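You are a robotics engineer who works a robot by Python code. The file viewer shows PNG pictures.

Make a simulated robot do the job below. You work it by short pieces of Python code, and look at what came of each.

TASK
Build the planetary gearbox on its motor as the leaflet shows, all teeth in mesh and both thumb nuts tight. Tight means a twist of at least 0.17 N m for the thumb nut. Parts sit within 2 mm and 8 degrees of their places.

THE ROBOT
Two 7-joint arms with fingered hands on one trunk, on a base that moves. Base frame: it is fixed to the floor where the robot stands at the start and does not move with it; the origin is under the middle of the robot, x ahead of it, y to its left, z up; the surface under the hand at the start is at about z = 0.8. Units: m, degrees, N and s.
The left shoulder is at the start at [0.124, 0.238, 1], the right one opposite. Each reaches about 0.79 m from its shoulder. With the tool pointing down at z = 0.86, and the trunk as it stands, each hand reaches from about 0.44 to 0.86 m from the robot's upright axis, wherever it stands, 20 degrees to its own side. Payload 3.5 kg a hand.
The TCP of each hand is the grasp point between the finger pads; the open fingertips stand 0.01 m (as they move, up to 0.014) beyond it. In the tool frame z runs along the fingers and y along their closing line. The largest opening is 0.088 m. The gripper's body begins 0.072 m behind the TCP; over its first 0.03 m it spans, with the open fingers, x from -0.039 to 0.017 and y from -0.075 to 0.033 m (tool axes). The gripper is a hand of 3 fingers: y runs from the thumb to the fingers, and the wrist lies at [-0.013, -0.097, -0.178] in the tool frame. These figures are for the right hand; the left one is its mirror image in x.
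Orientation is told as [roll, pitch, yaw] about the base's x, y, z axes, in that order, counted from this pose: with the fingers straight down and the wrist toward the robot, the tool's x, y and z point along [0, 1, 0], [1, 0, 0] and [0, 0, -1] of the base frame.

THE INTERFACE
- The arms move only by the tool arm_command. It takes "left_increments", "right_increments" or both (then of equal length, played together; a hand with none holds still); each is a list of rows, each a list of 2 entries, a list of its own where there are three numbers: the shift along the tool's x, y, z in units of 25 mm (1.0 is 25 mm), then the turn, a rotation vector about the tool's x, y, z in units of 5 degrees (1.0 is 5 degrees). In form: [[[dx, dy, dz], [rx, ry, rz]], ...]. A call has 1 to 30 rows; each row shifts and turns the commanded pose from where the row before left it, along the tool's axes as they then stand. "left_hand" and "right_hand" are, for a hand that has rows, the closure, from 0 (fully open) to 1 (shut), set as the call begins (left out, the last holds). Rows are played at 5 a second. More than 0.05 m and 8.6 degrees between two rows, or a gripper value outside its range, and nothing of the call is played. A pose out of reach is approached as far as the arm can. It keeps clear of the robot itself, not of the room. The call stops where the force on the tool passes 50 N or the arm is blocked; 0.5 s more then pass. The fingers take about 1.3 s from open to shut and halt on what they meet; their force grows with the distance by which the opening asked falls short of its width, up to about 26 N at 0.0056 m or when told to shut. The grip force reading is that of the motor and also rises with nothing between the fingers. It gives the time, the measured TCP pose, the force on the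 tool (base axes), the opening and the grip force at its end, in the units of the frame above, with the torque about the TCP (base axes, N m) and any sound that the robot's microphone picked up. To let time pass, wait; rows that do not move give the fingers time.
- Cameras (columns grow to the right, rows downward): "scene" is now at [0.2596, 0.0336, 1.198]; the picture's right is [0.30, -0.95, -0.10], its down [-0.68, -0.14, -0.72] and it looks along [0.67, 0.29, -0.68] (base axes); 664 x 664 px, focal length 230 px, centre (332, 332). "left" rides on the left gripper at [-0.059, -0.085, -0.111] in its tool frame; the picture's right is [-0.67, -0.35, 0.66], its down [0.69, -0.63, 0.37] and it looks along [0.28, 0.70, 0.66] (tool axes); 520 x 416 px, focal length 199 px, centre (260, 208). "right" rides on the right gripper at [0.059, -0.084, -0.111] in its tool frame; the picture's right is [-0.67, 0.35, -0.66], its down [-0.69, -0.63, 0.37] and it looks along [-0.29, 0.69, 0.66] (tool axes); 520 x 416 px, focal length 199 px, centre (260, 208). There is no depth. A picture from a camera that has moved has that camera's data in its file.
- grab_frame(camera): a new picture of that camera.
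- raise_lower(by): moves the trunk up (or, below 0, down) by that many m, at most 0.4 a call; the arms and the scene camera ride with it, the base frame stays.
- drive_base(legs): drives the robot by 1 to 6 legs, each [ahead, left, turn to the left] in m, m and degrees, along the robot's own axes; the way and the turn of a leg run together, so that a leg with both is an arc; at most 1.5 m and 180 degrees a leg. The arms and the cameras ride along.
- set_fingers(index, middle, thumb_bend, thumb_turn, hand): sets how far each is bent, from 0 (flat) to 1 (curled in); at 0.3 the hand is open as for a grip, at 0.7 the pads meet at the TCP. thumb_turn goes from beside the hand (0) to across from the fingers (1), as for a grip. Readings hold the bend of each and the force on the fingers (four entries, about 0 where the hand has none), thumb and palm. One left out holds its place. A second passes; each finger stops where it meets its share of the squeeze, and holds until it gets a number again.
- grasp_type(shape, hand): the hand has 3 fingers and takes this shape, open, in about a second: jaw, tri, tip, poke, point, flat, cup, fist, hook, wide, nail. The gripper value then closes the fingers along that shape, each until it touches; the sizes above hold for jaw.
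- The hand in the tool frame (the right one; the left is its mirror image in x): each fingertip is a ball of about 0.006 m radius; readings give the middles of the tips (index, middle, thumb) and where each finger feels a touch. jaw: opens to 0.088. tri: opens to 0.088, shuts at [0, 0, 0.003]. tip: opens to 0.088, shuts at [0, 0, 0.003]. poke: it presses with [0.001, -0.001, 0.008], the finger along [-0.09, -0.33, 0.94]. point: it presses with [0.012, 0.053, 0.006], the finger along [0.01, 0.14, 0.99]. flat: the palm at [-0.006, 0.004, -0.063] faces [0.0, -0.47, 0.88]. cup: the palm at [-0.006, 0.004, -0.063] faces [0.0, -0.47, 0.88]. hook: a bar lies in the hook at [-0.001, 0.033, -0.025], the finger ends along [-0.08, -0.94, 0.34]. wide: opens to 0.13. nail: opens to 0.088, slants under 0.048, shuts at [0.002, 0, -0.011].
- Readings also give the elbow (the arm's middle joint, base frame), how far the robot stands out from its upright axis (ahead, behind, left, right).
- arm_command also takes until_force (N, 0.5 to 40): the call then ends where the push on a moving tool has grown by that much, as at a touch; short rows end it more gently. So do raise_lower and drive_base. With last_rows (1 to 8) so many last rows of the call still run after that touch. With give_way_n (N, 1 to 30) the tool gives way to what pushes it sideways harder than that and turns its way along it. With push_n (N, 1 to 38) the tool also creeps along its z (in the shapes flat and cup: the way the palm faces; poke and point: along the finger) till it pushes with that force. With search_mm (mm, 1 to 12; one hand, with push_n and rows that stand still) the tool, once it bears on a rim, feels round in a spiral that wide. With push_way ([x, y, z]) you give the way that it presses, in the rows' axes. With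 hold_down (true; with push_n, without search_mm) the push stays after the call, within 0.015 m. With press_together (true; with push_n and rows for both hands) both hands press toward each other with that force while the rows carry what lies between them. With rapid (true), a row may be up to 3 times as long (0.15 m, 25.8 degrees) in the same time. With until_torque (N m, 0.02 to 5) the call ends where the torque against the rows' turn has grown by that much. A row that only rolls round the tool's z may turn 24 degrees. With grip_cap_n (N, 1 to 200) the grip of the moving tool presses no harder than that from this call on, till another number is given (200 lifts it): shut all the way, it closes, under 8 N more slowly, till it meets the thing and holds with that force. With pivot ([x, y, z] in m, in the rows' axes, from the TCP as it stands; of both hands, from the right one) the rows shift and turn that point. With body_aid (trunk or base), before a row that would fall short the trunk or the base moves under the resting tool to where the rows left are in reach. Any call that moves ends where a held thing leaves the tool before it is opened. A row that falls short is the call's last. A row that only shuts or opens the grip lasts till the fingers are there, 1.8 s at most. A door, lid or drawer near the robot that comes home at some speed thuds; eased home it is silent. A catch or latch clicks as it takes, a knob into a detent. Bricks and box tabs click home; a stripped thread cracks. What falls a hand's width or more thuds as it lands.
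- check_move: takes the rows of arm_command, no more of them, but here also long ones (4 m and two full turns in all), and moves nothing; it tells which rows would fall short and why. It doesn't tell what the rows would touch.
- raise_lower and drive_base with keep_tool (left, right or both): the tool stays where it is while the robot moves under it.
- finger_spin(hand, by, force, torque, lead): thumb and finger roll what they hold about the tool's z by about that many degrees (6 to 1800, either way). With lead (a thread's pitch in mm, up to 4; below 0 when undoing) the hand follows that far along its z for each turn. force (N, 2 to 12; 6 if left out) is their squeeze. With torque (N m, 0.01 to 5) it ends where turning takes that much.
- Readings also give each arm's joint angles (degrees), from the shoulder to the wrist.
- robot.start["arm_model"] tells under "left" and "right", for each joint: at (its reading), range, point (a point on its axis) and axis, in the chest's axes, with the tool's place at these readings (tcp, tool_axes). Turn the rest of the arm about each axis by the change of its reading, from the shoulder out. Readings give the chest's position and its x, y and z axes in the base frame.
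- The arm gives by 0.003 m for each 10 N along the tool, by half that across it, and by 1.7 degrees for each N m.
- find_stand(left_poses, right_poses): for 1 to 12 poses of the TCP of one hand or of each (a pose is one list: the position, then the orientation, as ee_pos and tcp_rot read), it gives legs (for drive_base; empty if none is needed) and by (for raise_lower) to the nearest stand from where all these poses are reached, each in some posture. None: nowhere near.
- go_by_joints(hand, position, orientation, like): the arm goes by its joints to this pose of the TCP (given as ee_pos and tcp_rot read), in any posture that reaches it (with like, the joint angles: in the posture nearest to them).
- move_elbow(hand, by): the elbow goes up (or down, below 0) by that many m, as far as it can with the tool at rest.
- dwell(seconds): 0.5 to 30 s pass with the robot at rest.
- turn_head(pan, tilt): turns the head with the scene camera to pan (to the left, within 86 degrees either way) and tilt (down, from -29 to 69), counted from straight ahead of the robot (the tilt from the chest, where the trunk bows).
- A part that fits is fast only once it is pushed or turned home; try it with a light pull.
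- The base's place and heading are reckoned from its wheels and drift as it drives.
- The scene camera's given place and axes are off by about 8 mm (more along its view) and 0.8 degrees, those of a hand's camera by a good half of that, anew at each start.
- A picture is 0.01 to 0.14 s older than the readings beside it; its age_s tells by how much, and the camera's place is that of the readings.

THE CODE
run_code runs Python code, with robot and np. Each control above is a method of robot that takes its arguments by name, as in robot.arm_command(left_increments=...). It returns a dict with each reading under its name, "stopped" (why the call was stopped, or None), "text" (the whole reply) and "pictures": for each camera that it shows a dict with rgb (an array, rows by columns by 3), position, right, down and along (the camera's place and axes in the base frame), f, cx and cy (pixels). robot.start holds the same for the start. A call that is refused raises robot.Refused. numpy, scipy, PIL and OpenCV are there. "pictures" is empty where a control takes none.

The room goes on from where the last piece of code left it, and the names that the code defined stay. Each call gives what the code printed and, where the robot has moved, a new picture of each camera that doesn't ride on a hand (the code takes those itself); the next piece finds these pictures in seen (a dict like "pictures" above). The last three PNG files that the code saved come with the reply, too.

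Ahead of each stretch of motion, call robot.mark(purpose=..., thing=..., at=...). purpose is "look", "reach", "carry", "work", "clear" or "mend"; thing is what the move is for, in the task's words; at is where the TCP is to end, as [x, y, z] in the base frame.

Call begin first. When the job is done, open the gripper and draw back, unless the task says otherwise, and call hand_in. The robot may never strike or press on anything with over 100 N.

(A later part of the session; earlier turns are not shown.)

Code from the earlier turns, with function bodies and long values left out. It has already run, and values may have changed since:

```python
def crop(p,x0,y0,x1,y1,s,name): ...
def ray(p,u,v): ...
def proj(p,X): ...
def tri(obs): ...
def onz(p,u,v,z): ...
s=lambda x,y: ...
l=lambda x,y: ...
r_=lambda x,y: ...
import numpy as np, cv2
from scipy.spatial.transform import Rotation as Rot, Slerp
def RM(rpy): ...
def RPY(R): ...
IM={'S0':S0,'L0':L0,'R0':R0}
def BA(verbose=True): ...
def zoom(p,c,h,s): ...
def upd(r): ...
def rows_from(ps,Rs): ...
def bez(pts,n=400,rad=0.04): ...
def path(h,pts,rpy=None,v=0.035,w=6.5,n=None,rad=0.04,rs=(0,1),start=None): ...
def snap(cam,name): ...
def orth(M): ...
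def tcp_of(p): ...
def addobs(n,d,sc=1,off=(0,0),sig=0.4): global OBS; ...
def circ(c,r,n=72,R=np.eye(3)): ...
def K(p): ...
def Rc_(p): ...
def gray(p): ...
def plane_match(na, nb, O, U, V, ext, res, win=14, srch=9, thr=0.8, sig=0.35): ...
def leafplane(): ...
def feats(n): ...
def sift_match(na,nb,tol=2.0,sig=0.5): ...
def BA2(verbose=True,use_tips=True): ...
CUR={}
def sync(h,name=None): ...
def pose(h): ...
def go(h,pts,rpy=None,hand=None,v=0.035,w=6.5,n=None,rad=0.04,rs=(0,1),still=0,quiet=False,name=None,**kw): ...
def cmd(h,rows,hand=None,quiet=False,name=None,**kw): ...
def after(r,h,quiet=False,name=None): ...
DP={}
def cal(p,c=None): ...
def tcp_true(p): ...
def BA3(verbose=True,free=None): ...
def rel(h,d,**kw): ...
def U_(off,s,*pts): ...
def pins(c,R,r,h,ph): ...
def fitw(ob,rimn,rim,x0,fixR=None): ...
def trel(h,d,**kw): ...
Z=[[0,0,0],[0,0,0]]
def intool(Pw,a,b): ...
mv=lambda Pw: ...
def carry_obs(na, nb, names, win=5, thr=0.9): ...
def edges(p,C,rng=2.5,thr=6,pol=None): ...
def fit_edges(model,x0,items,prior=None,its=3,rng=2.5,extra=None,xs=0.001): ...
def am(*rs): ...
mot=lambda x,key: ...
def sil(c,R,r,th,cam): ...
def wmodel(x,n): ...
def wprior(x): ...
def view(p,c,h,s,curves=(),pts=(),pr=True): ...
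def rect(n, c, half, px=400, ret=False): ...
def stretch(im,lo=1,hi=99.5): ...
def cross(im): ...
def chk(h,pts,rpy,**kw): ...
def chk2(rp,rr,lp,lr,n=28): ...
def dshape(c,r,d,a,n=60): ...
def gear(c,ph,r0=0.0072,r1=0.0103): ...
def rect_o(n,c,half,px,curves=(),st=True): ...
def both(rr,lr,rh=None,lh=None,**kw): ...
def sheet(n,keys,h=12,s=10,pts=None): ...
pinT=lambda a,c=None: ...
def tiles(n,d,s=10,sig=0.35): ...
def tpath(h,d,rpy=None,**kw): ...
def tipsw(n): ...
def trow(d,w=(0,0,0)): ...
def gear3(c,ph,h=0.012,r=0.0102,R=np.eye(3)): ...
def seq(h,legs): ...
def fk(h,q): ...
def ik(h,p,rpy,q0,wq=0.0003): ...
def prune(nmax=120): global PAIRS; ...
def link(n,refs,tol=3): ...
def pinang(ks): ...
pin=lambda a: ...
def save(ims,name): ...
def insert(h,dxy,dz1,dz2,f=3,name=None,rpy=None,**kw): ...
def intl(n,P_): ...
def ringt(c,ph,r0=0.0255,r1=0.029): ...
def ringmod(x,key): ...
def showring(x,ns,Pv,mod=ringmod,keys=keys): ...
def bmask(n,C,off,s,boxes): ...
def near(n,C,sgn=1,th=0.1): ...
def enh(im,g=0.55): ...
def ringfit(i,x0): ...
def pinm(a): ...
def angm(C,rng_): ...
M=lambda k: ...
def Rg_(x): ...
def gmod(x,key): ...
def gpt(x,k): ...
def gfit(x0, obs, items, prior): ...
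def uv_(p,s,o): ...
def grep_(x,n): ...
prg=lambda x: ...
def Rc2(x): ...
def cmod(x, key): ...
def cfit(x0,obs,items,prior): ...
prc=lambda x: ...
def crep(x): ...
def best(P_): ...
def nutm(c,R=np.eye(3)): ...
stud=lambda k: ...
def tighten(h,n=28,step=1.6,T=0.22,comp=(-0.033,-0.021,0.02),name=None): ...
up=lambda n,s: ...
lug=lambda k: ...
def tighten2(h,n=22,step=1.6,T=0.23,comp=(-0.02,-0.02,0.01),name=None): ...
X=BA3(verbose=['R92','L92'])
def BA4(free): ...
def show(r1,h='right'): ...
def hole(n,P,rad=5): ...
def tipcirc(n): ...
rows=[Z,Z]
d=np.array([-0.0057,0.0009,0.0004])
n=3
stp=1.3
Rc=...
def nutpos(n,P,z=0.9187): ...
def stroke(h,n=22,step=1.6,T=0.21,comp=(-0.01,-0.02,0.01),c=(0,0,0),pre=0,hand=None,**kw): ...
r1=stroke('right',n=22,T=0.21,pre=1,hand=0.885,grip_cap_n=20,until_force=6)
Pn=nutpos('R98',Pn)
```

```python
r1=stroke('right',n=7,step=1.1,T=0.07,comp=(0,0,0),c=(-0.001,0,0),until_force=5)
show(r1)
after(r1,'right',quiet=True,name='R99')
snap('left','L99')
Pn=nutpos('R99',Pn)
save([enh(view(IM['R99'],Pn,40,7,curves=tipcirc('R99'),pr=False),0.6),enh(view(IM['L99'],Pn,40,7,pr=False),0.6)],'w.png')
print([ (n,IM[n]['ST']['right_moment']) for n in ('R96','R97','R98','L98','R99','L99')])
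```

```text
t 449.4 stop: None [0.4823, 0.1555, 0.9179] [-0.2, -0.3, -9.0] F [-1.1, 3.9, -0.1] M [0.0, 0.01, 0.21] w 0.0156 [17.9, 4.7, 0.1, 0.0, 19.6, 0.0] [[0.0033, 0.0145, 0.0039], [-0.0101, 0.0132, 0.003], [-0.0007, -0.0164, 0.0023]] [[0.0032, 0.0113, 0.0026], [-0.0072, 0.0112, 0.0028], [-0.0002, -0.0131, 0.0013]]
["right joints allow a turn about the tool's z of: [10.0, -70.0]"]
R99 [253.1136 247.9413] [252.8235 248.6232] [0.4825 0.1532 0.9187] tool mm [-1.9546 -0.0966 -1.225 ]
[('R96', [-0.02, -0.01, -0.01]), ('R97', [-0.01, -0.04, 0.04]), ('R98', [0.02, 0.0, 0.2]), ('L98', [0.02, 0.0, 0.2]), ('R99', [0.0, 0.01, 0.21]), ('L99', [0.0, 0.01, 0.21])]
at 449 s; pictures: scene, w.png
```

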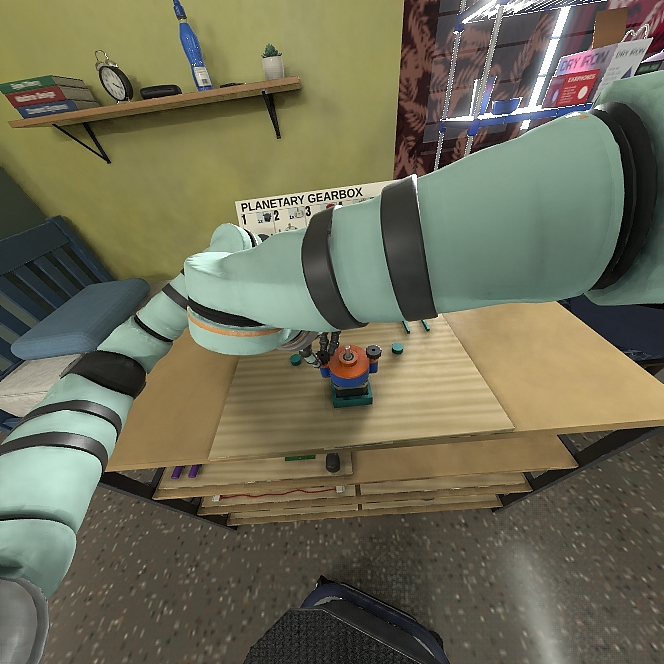

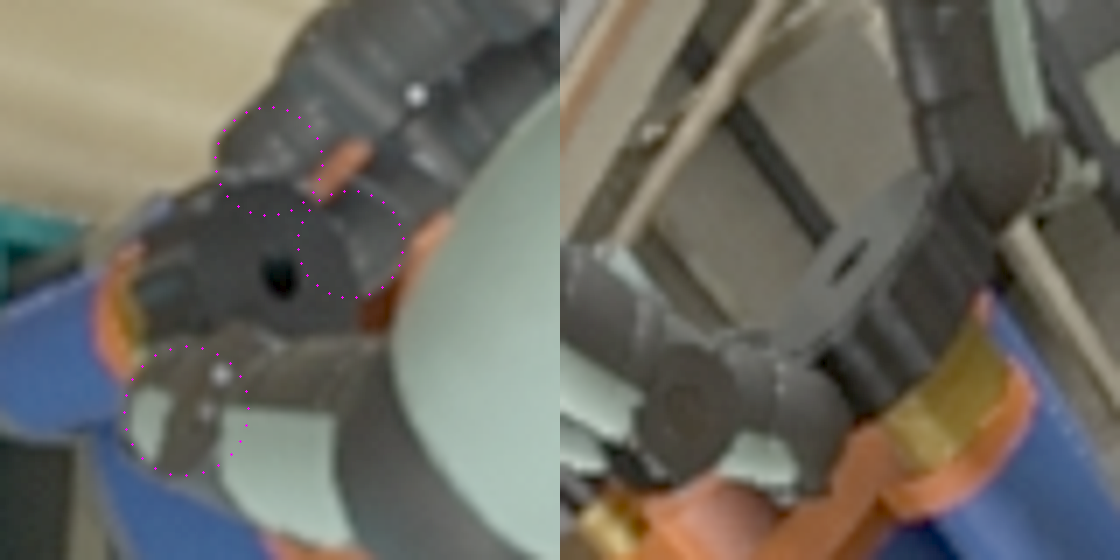

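```python
for n in ('L96','L98','L99'):
    link(n,['L23','L58','L93'])
BA4(['L96','L98','L99'])
def unwrap(n,c,r=0.0112,ph=np.arange(-40,130,1.0),zs=np.linspace(-0.001,-0.008,15)):
    q=cal(IM[n]);g=IM[n]['rgb'].astype(np.float32).mean(2)
    A,Zz=np.meshgrid(np.radians(ph),zs)
    P=np.stack([c[0]+r*np.cos(A),c[1]+r*np.sin(A),c[2]+Zz],-1)
    uv=proj(q,P.reshape(-1,3)).reshape(len(zs),len(ph),2).astype(np.float32)-0.5
    return cv2.remap(g,uv[...,0],uv[...,1],cv2.INTER_CUBIC)
print(cal(IM['L99'])['position'])
def holeL(n,P,z=0.9187):
    uv,u0=hole(n,P,rad=4);return uv,u0
for n in ('L93','L96','L98','L99'):print(n,holeL(n,X['nL5']))
ims=[]
for n in ('L93','L96','L98','L99'):
    uv,_=holeL(n,X['nL5'])
    M=np.array([[1/12,0,uv[0]-0.5-12],[0,1/12,uv[1]-0.5-15]],np.float32)
    im=cv2.warpAffine(IM[n]['rgb'],M,(420,480),flags=cv2.INTER_CUBIC|cv2.WARP_INVERSE_MAP)
    ims.append(np.clip((im.astype(float)-20)*3,0,255).astype(np.uint8))
save(ims,'w.png')
```

```text
links L96 [117, 58, 0]
links L98 [116, 57, 0]
links L99 [112, 65, 0]
  L96 [ 0.4 -0.   0.3] [ 0.18 -0.02  0.03] [0.5816 0.247  0.8565]
  L98 [ 0.1 -0.   0. ] [ 0.17 -0.03  0.02] [0.5815 0.247  0.8561]
  L99 [ 0.7 -0.6 -0.2] [0.04 0.04 0.01] [0.5811 0.2473 0.8566]
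[0.5226 0.3322 0.9691]
L93 (array([252.1823,  39.335 ]), array([257.9635,  44.6068]))
L96 (array([264.3892,  50.1611]), array([258.1369,  44.5495]))
L98 (array([260.5704,  50.1839]), array([257.6949,  44.2782]))
L99 (array([256.8149,  44.0628]), array([257.7904,  45.1763]))
at 449 s; pictures: w.png
```

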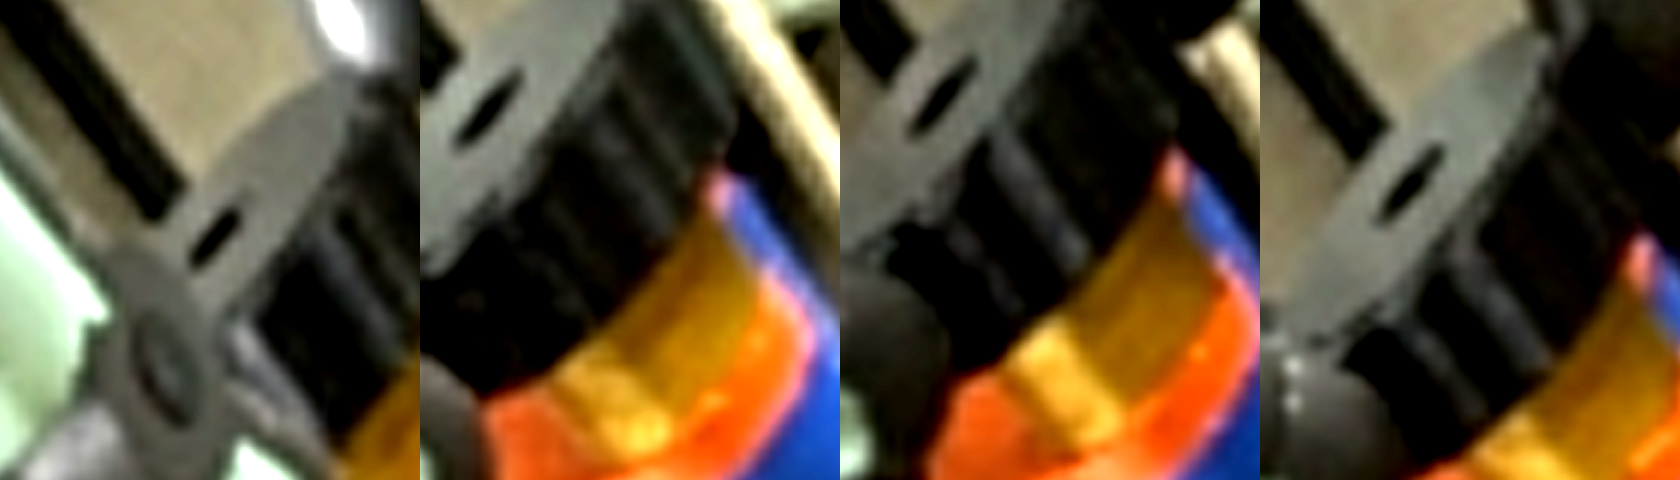

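```python
rows=[trow([0,0,0],[0,0,1.1])]*7
ck=robot.check_move(right_increments=rows);print(ck['text'][:600])
```

```text
every row is in reach
right fingertips at the last pose, as now bent (base frame): [[0.497, 0.154, 0.913], [0.492, 0.141, 0.914], [0.467, 0.158, 0.915]]
at 449 s; pictures: scene
```

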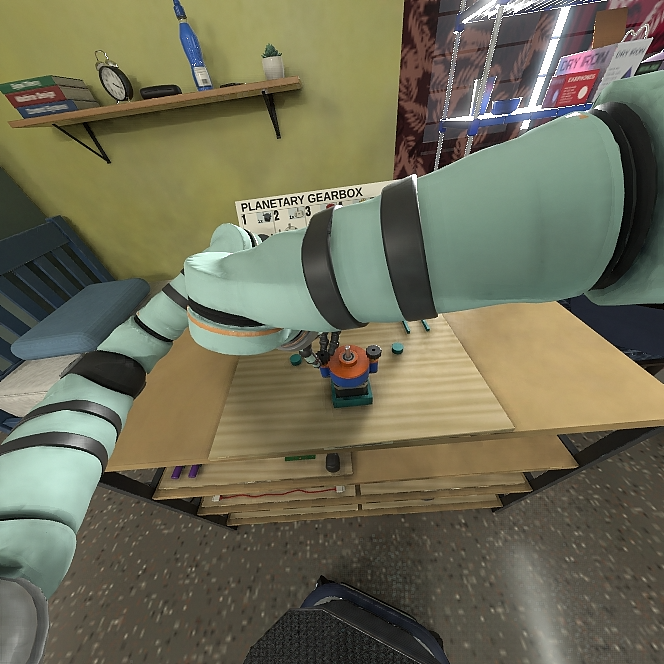

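```python
r1=stroke('right',n=7,step=1.1,T=0.07,comp=(0,-0.01,0),c=(-0.0015,0,0),until_force=4)
show(r1)
after(r1,'right',quiet=True,name='R100')
snap('left','L100')
Pn=nutpos('R100',Pn)
ims=[]
for n in ('L99','L100'):
    M=np.array([[1/12,0,257-0.5-14],[0,1/12,44-0.5-15]],np.float32)
    im=cv2.warpAffine(IM[n]['rgb'],M,(480,480),flags=cv2.INTER_CUBIC|cv2.WARP_INVERSE_MAP)
    ims.append(np.clip((im.astype(float)-20)*3,0,255).astype(np.uint8))
ims.append(enh(view(IM['R100'],Pn,40,6,curves=tipcirc('R100'),pr=False),0.6))
save(ims,'w.png')
```

```text
t 451.1 stop: None [0.4822, 0.1553, 0.9182] [0.0, 0.0, -16.1] F [0.2, 2.6, 0.1] M [-0.02, -0.04, 0.25] w 0.0156 [17.8, 5.1, 0.0, 0.1, 19.3, 0.0] [[0.0056, 0.0137, 0.0041], [-0.0101, 0.0132, 0.003], [-0.0007, -0.0164, 0.0023]] [[0.0037, 0.0114, 0.0043], [-0.0079, 0.0112, 0.0033], [-0.0011, -0.0128, 0.0017]]
["right joints allow a turn about the tool's z of: [0.0, -80.0]"]
R100 [253.068  247.5149] [253.6717 246.2089] [0.4813 0.1535 0.9187] tool mm [-1.8397  0.2542 -1.0896]
at 451 s; pictures: scene, w.png
```

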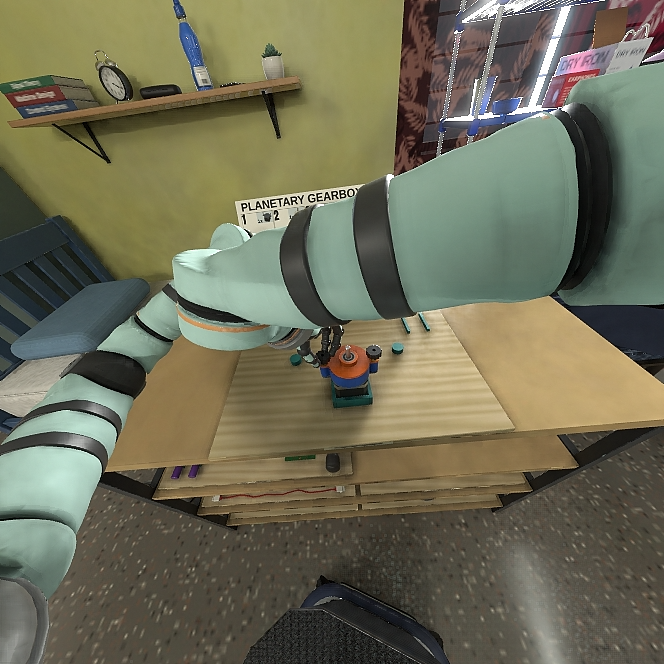

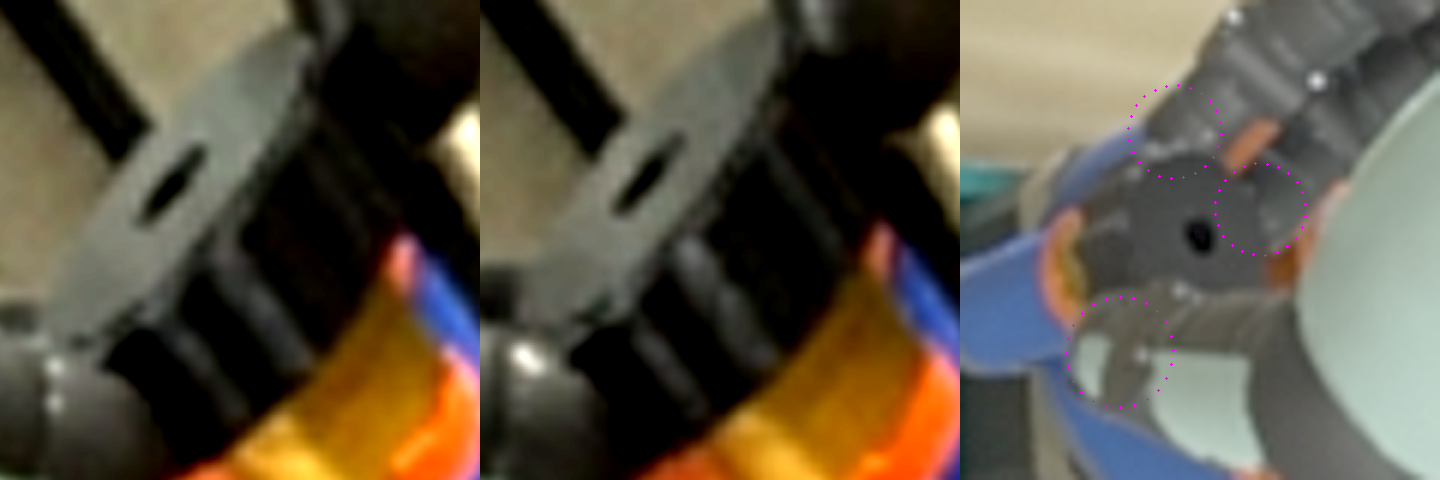

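```python
link('R100',['R99','R98','R97']);link('L100',['L23','L58','L99']);BA4(['R100','L100'])
print(X['nR4'],X['oT4'],X['nL5'])
ims=[enh(view(IM[n],X['nR4'],25,9,curves=nutm(X['nR4'])),0.6) for n in ('R93','R96','L100')]
save(ims,'w.png')
```

```text
links R100 [512, 298, 55]
links L100 [113, 67, 0]
  R100 [-1.  -2.3 -0. ] [-0.03  0.13  0.11] [0.4805 0.1531 0.9175]
  L100 [ 0.  -0.1 -0.1] [ 0.03  0.   -0.01] [0.581  0.2476 0.8565]
[0.5125 0.0788 0.917 ] [0.496  0.1161 0.9315] [0.4815 0.1548 0.9187]
view right off (285, 319) scale 9
view right off (292, 285) scale 9
view left off (189, 45) scale 9
at 451 s; pictures: w.png
```

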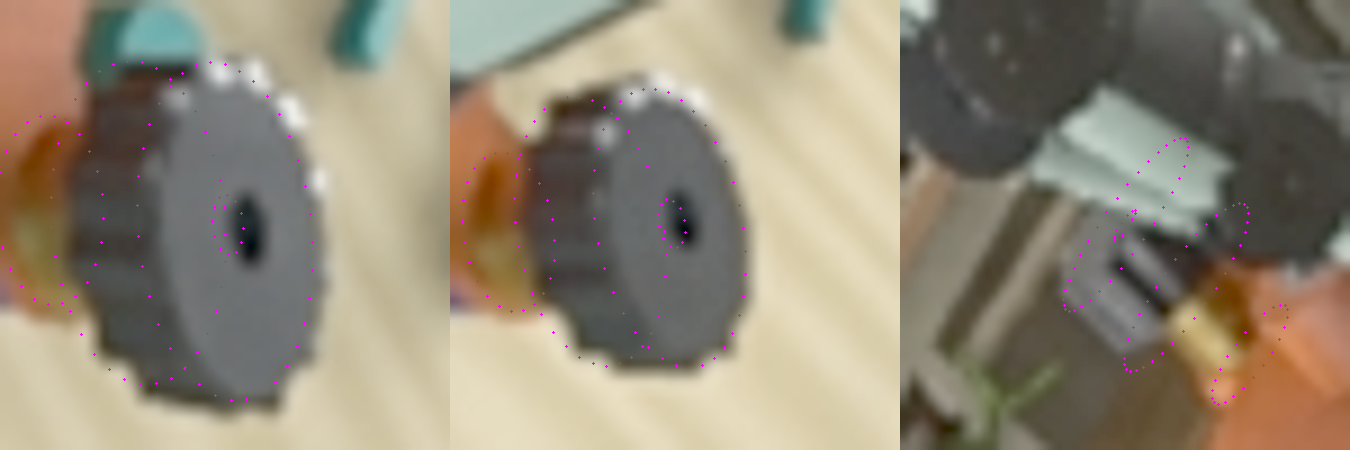

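```python
p0=CUR['right'][0].copy()
Pr=nutpos('R96',X['nR4']);Pr2=nutpos('R93',X['nR4'])
pts=[[p0[0],p0[1],0.953],[0.5125,0.0785,0.953],[0.5125,0.0785,0.934]]
rows=[Z,Z]+path('right',pts,[0,0,38],v=0.03,w=6.5,rad=0.014,rs=(0.15,0.9))
print(len(rows));ck=robot.check_move(right_increments=rows);print(ck['text'][:500])
if 'every row is in reach' in ck['text']:
    robot.mark(purpose='reach',thing='thumb nut',at=[0.5125,0.0785,0.934])
    r=cmd('right',rows,hand=0.56,name='R101')
    snap('left','L101')
    link('R101',['R96','R93','R89']);link('L101',['L23','L58','L100']);BA4(['R101','L101'])
    Pr=nutpos('R101',X['nR4']+[0,0,0.0015])
    save([enh(view(IM['R101'],Pr,40,7,curves=tipcirc('R101')+nutm(Pr),pr=False),0.6),enh(view(IM['L101'],Pr,40,7,curves=nutm(Pr),pr=False),0.6)],'w.png')
```

```text
R96 [317.9309 309.6351] [316.6233 309.7799] [0.5121 0.0791 0.9187] tool mm [-80.034   -2.6194  -2.2111]
R93 [312.6413 344.851 ] [310.2888 343.9383] [0.5128 0.0782 0.9187] tool mm [-80.2129 -28.6945  -2.0354]
18
every row is in reach
right fingertips at the last pose, as now bent (base frame): [[0.521, 0.09, 0.93], [0.529, 0.077, 0.931], [0.501, 0.067, 0.932]]
right t 456.1 stop: None | cam-tcp [0.5117 0.077  0.9341] [-0.2  0.1 37.1] read [0.5129, 0.0762, 0.9343] [-0.1, 0.0, 37.1]
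   F [0.4, 0.2, 0.3] M [0.04, -0.04, 0.01] w 0.0381 grip 0.0 ff [0.0, 0.1, 0.0, 0.1, 0.0, 0.0] tips [[0.005, 0.0243, 0.0031], [-0.0094, 0.0253, 0.003], [0.0003, -0.0267, 0.002]] q [130.9, 43.2, -85.3, 106.3, -118.5, 71.5, -137.7]
   > right joints allow a turn about the tool's z of: [100.0, -20.0]
links R101 [380, 306, 372]
links L101 [114, 71, 0]
  R101 [ 1.2  0.6 -0.5] [ 0.04  0.05 -0.05] [0.5128 0.0776 0.9335]
  L101 [ 0.1 -0.  -0. ] [ 0.03  0.01 -0.02] [0.5811 0.2474 0.8567]
R101 [235.9236 248.5276] [237.5405 249.8822] [0.5113 0.0801 0.9187] tool mm [ 2.9524  0.3177 14.793 ]
at 456 s; pictures: scene, w.png
```

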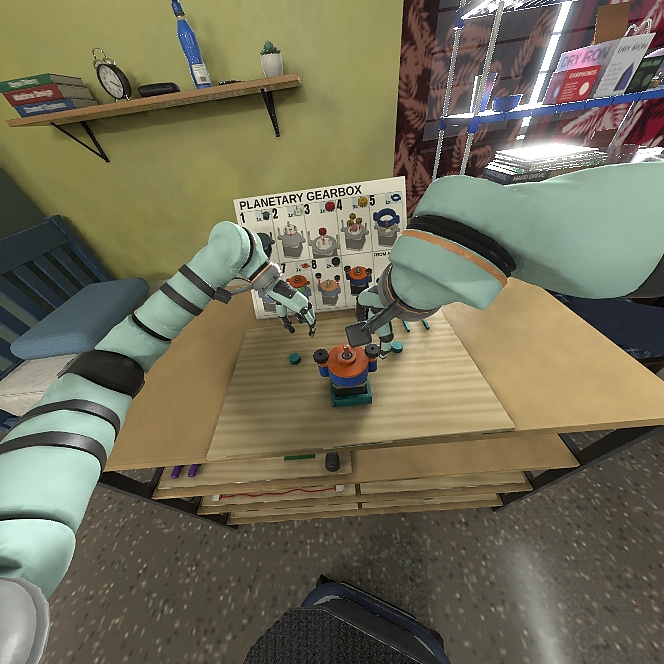

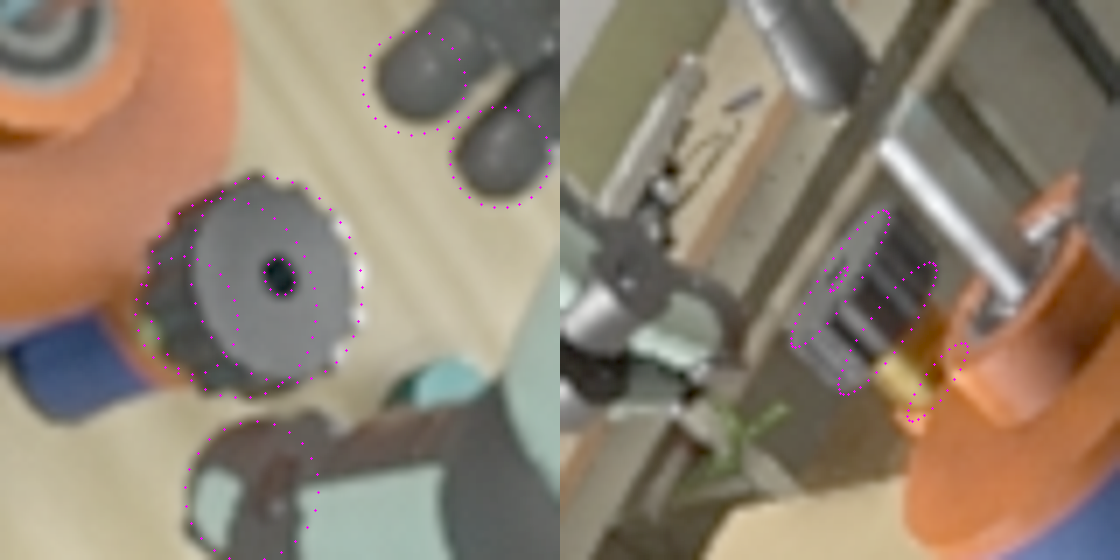

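```python
robot.mark(purpose='reach',thing='thumb nut',at=[0.5120,0.0790,0.9162])
r=trel('right',[0.0012,0.0,0.0173],n=5,name='R102')
snap('left','L102')
link('R102',['R101','R96','R93']);BA4(['R102'])
Pr=nutpos('R102',Pr)
save([enh(view(IM['R102'],Pr,40,7,curves=tipcirc('R102')+nutm(Pr),pr=False),0.6),enh(view(IM['L102'],Pr,40,7,curves=nutm(Pr),pr=False),0.6)],'w.png')
```

```text
right t 457.4 stop: None | cam-tcp [0.5111 0.0785 0.9161] [-0.1  0.2 37.1] read [0.5113, 0.0785, 0.9157] [-0.1, 0.1, 37.1]
   F [0.3, 0.2, 0.5] M [0.03, 0.01, 0.02] w 0.0381 grip 0.0 ff [0.0, 0.0, 0.1, 0.0, 0.1, 0.0] tips [[0.005, 0.0243, 0.0031], [-0.0094, 0.0253, 0.003], [0.0003, -0.0267, 0.002]] q [129.4, 42.3, -86.3, 107.1, -121.0, 70.4, -135.3]
   > right joints allow a turn about the tool's z of: [100.0, -20.0]
links R102 [607, 360, 277]
  R102 [0.3 1.2 0. ] [-0.06 -0.04 -0.02] [0.5115 0.0796 0.9162]
R102 [251.9996 245.2474] [251.9483 245.0449] [0.5113 0.08   0.9187] tool mm [ 0.4464  0.0693 -2.4711]
at 457 s; pictures: scene, w.png
```

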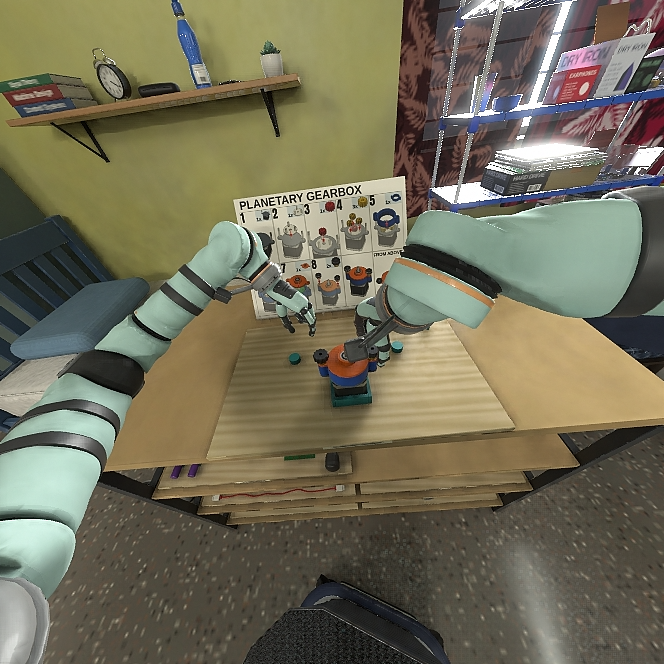

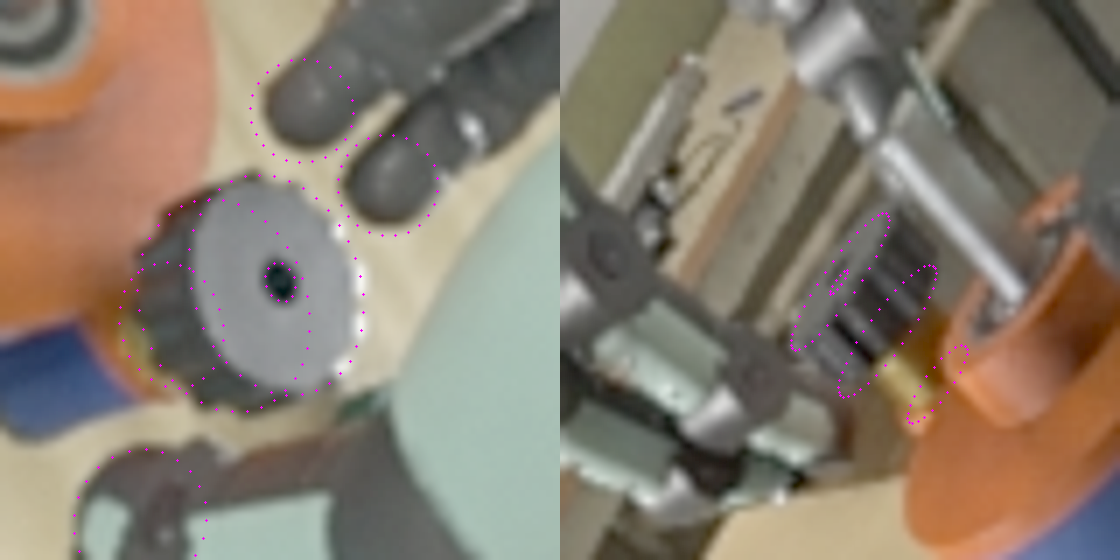

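```python
robot.mark(purpose='work',thing='thumb nut',at=[0.5115,0.0796,0.9162])
r=cmd('right',[Z]*5,hand=0.885,grip_cap_n=20,name='R103')
snap('left','L103')
DP[id(IM['R103'])]=DP.get(id(IM['R102']),np.zeros(6))*0
Pr2=nutpos('R103',Pr)
save([enh(view(IM['R103'],Pr2,40,7,curves=tipcirc('R103'),pr=False),0.6),enh(view(IM['L103'],Pr,40,7,pr=False),0.6)],'w.png')
```

```text
right t 459.3 stop: None | cam-tcp [0.5117 0.0777 0.9159] [-0.2  0.1 37.5] read [0.5128, 0.0782, 0.9166] [-0.1, 0.2, 37.6]
   F [-3.0, 0.1, 0.1] M [0.01, 0.01, -0.01] w 0.0189 grip 19.7 ff [11.1, 4.5, 0.0, 0.0, 16.7, 0.1] tips [[0.0061, 0.0147, 0.0032], [-0.0093, 0.0142, 0.002], [-0.0016, -0.015, 0.0022]] q [129.3, 42.5, -86.3, 107.1, -120.8, 70.1, -135.8]
   > left_mean force: [0.02, 0.02, 0.09]
   > right_mean force: [-0.78, -0.39, 0.28]
   > right_touch: [[0.0051, 0.0129, 0.0029], [-0.0071, 0.0116, 0.0021], [0.0004, -0.0106, 0.0016]]
   > right joints allow a turn about the tool's z of: [100.0, -20.0]
R103 [252.7731 243.5759] [251.2935 242.6874] [0.5124 0.0791 0.9187] tool mm [ 0.6731  1.3391 -2.8537]
at 459 s; pictures: scene, w.png
```

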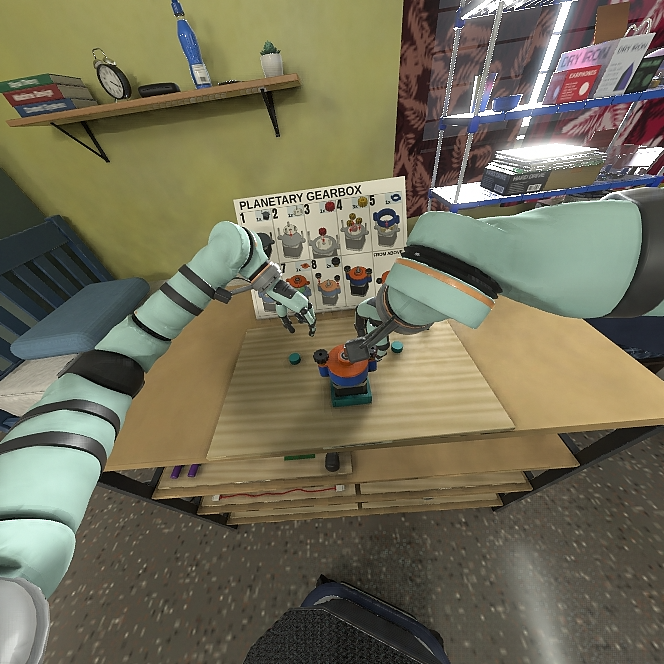

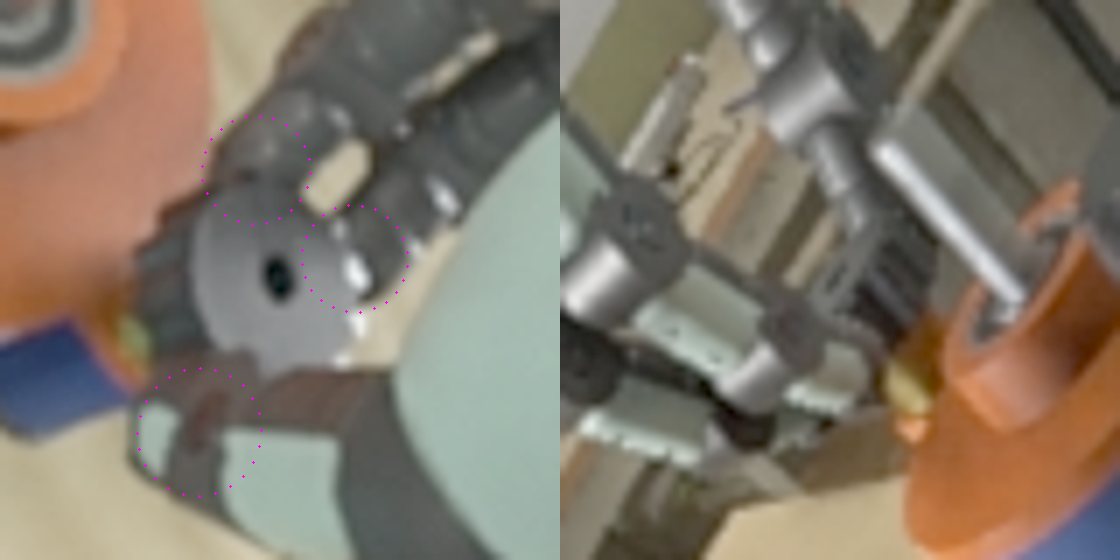

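```python
r1=stroke('right',n=24,step=1.5,T=0.24,comp=(-0.01,-0.02,0.01),until_force=6)
show(r1)
after(r1,'right',quiet=True,name='R104')
snap('left','L104')
Pr2=nutpos('R104',Pr)
save([enh(view(IM['R104'],Pr2,40,7,curves=tipcirc('R104'),pr=False),0.6),enh(view(IM['L104'],Pr,40,7,pr=False),0.6)],'w.png')
```

```text
t 465.9 stop: stopped in row 19 (right hand): the torque grew by the amount asked; the commanded pose is now the measured one [0.5105, 0.0788, 0.9162] [0.1, 0.2, 10.5] F [-2.6, 1.0, 0.1] M [0.05, 0.03, 0.24] w 0.0146 [15.4, 6.3, 0.1, 0.0, 19.6, 0.0] [[0.0054, 0.0123, 0.0025], [-0.0089, 0.013, 0.0021], [-0.0001, -0.0136, 0.0018]] [[0.0064, 0.011, 0.0027], [-0.0064, 0.0109, 0.0048], [0.0002, -0.0117, 0.0018]]
["right joints allow a turn about the tool's z of: [70.0, -50.0]", 'stopped in row 19 (right hand): the torque grew by the amount asked; the commanded pose is now the measured one']
R104 [252.3381 244.8417] [252.5312 243.5396] [0.5104 0.0795 0.9187] tool mm [ 0.3136  0.5823 -2.412 ]
at 466 s; pictures: scene, w.png
```

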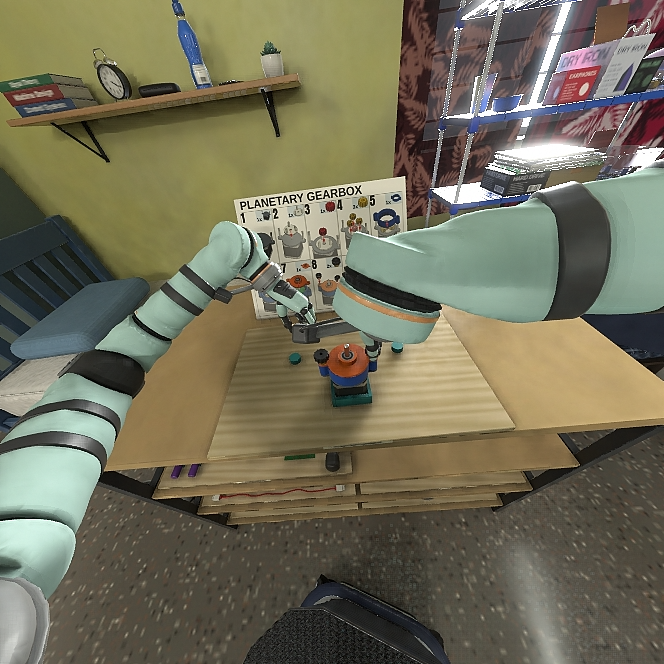

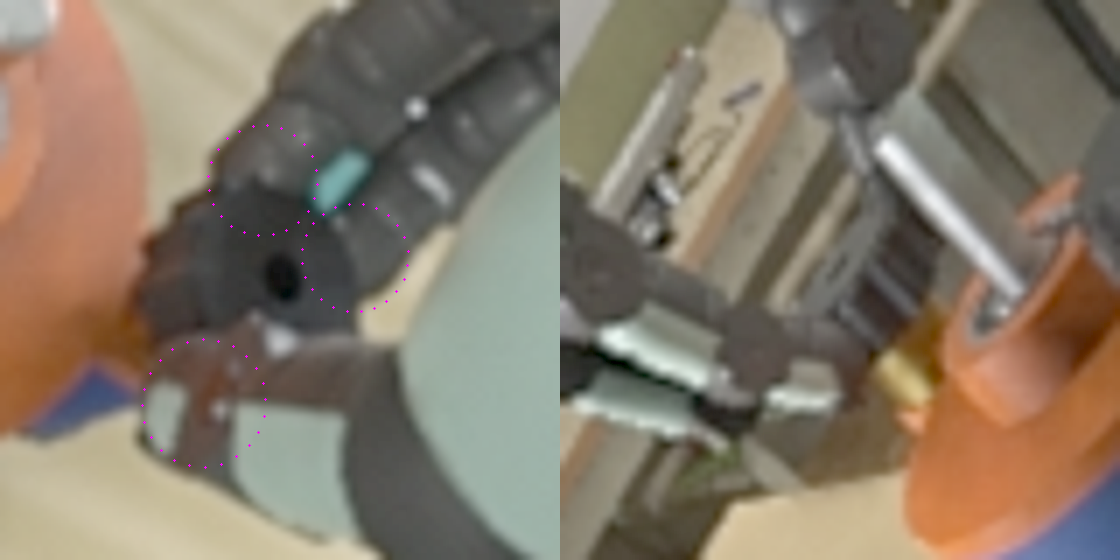

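```python
sync('left',None)
p0=CUR['right'][0].copy();l0=CUR['left'][0].copy();print(p0,l0,RPY(CUR['left'][1]))
rr=[Z,Z]+path('right',[[p0[0],p0[1],0.975],[0.49,-0.07,0.99]],[0,0,15],n=12,rad=0.03,rs=(0.3,1))
lr=path('left',[[l0[0]-0.005,l0[1]+0.005,0.92],[0.53,0.31,0.98]],[0,0,-75],n=14,rad=0.04,rs=(0.3,1))
ck=robot.check_move(right_increments=rr,left_increments=lr);print(ck['text'][:800])
if 'short' not in ck['text']:
    robot.mark(purpose='clear',thing='thumb nut',at=[0.49,-0.07,0.99])
    r=robot.arm_command(right_increments=rr,left_increments=lr,right_hand=0.0,left_hand=0.0)
    after(r,'right',name='R105');after(r,'left',name='L105');snap('scene','S105')
    save([up('R105',2),up('L105',2)],'w.png')
```

```text
[0.5099 0.0791 0.9163] [0.5806 0.2475 0.857 ] [  0.0636  -0.2604 -90.1359]
every row is in reach
left fingertips at the last pose, as now bent (base frame): [[0.537, 0.288, 0.976], [0.537, 0.314, 1.019], [0.525, 0.332, 0.977]]
right fingertips at the last pose, as now bent (base frame): [[0.501, -0.062, 0.986], [0.506, -0.077, 0.987], [0.477, -0.075, 0.987]]
right t 469.3 stop: None | cam-tcp [ 0.4904 -0.0719  0.9894] [ 0.3  0.3 14.6] read [0.4914, -0.0715, 0.9911] [0.1, 0.4, 14.7]
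   F [-0.1, 0.4, 1.1] M [-0.01, 0.02, 0.0] w 0.083 grip 0.1 ff [0.0, 0.1, 0.0, 0.0, 0.1, 0.0] tips [[0.0051, 0.0487, 0.0019], [-0.0094, 0.0492, 0.0044], [-0.0006, -0.0492, 0.0012]] q [139.2, 68.4, -87.0, 123.7, -116.7, 85.7, -130.3]
   > left joints allow a turn about the tool's z of: [10.0, -140.0]
   > right joints allow a turn about the tool's z of: [340.0, -30.0]
left t 469.3 stop: None | cam-tcp [0.5308 0.3092 0.9812] [  0.2   0.1 -74.9] read [0.5309, 0.3098, 0.9808] [0.2, 0.1, -75.1]
   F [-0.4, 0.1, 0.3] M [-0.01, 0.01, 0.01] w 0.0801 grip 0.1 ff [0.0, 0.0, 0.0, 0.0, 0.0, 0.0] tips [[-0.0004, 0.0482, 0.0018], [0.007, -0.0036, -0.0388], [0.0, -0.0496, 0.0008]] q [75.2, 84.4, -23.8, 92.2, 155.4, -110.2, -4.7]
   > left joints allow a turn about the tool's z of: [10.0, -140.0]
   > right joints allow a turn about the tool's z of: [340.0, -30.0]
RESIZED 0.8653846153846154
at 471 s; pictures: scene, w.png
```

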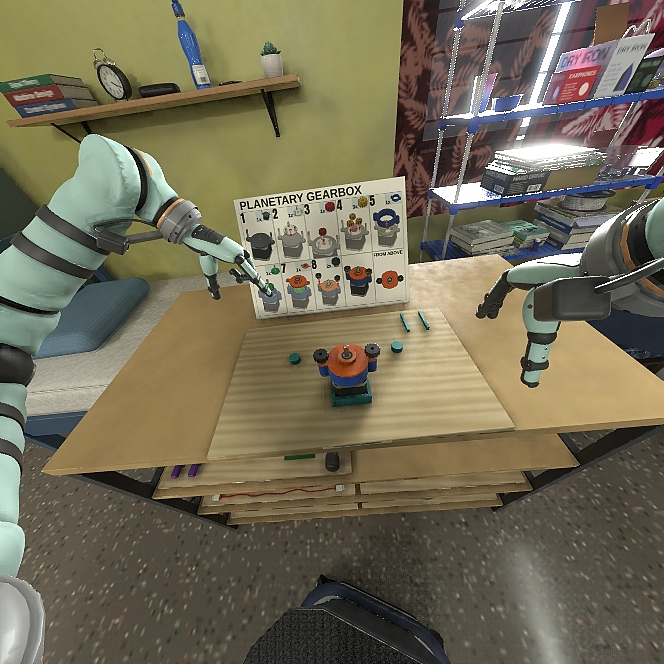

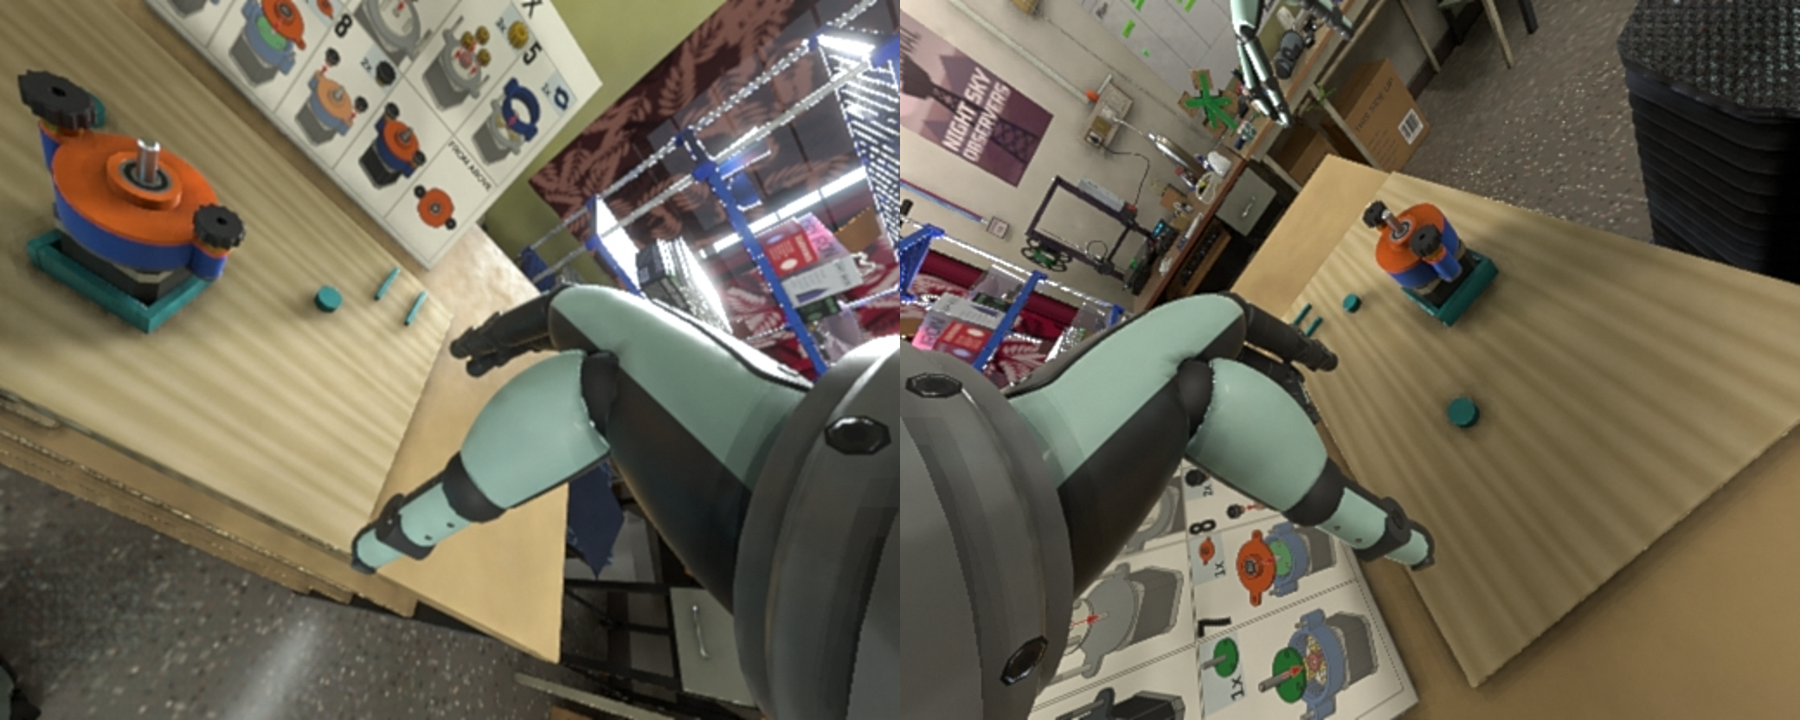

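```python
print([k for k in IM if k.startswith('S')])
s0=robot.start['pictures']['scene'];s1=IM['S105']
def ortho(p,z=0.81,x=(0.30,0.80),y=(-0.25,0.45),s=1000):
    q=cal(p) if 'cam' in p else p
    xs=np.arange(x[1],x[0],-1/s);ys=np.arange(y[1],y[0],-1/s)
    Xg,Yg=np.meshgrid(xs,ys,indexing='ij')
    uv=proj(q,np.stack([Xg,Yg,np.full_like(Xg,z)],-1).reshape(-1,3)).reshape(len(xs),len(ys),2).astype(np.float32)-0.5
    return cv2.remap(p['rgb'],uv[...,0],uv[...,1],cv2.INTER_CUBIC)
s0=dict(s0);s0['cam']='scene'
for k in ('position','right','down','along'): s0[k]=np.array(s0[k],float)
a=ortho(s0);b=ortho(s1)
save([a,b],'w.png')
c=np.array([0.496,0.116,0.885])
save([enh(view(IM['R105'],c,75,4,pr=False),0.75),enh(view(IM['L105'],c,50,6,pr=False),0.75),enh(view(s1,c,43,7,pr=False)[:600],0.85)],'w2.png')
```

```text
['S0', 'S1', 'S2', 'S3', 'S6', 'S7', 'S8', 'S9', 'S10', 'S11', 'S15', 'S16', 'S18', 'S19', 'S20', 'S23', 'S24', 'S28', 'S31', 'S36', 'S40', 'S42', 'S43', 'S44', 'S45', 'S46', 'S47', 'S48', 'S49', 'S50', 'S51', 'S52', 'S53', 'S54', 'S55', 'S56', 'S57', 'S58', 'S59', 'S60', 'S61', 'S62', 'S63', 'S64', 'S66', 'S67', 'S68', 'S69', 'S72', 'S81', 'S82', 'S85', 'S91', 'S92', 'S105']
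RESIZED 0.9988901220865705
at 471 s; pictures: w.png, w2.png
```

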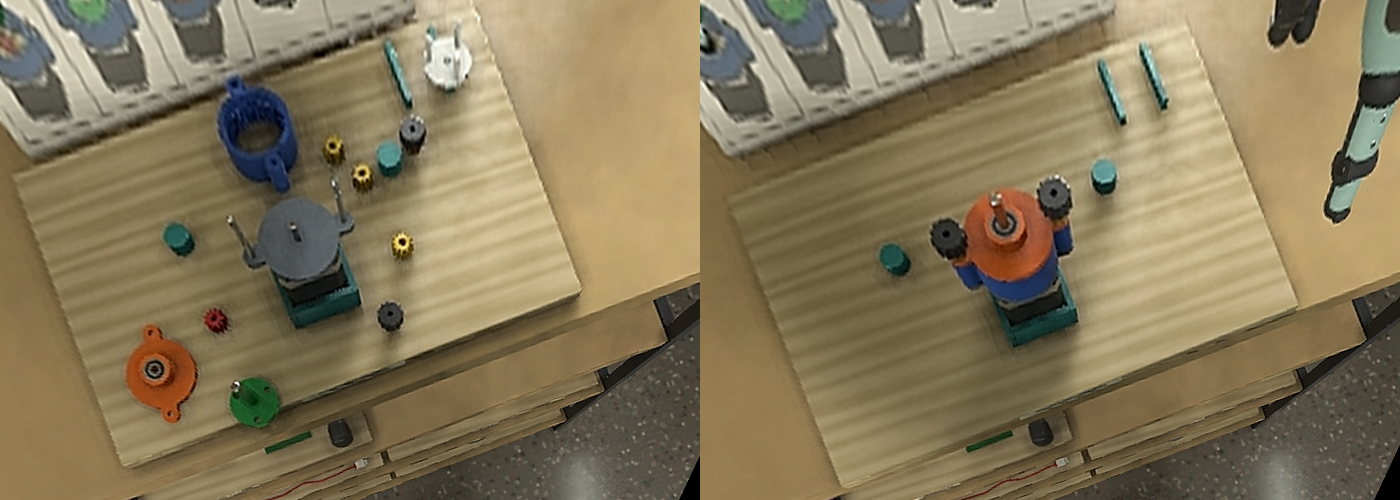

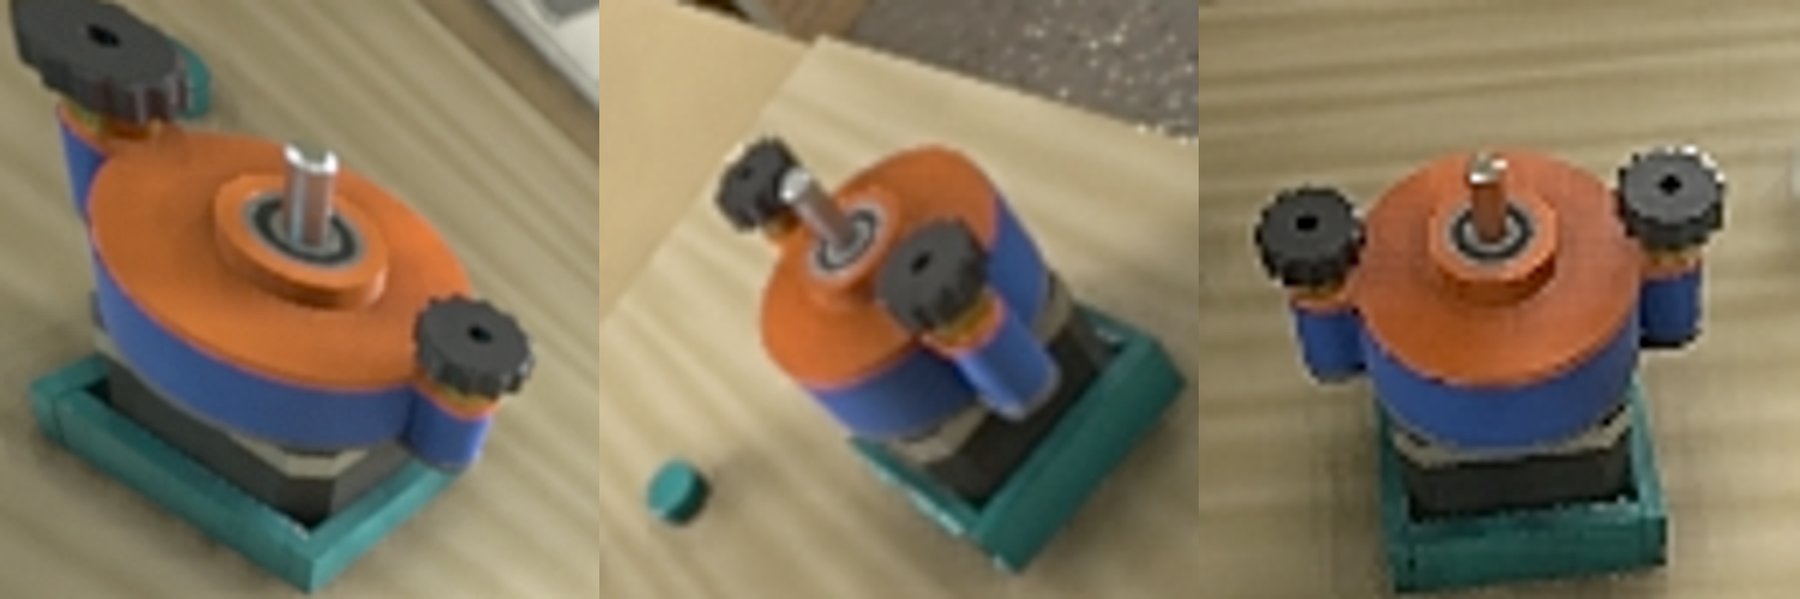

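Request:
hand_in()

```text
Handed in.
```

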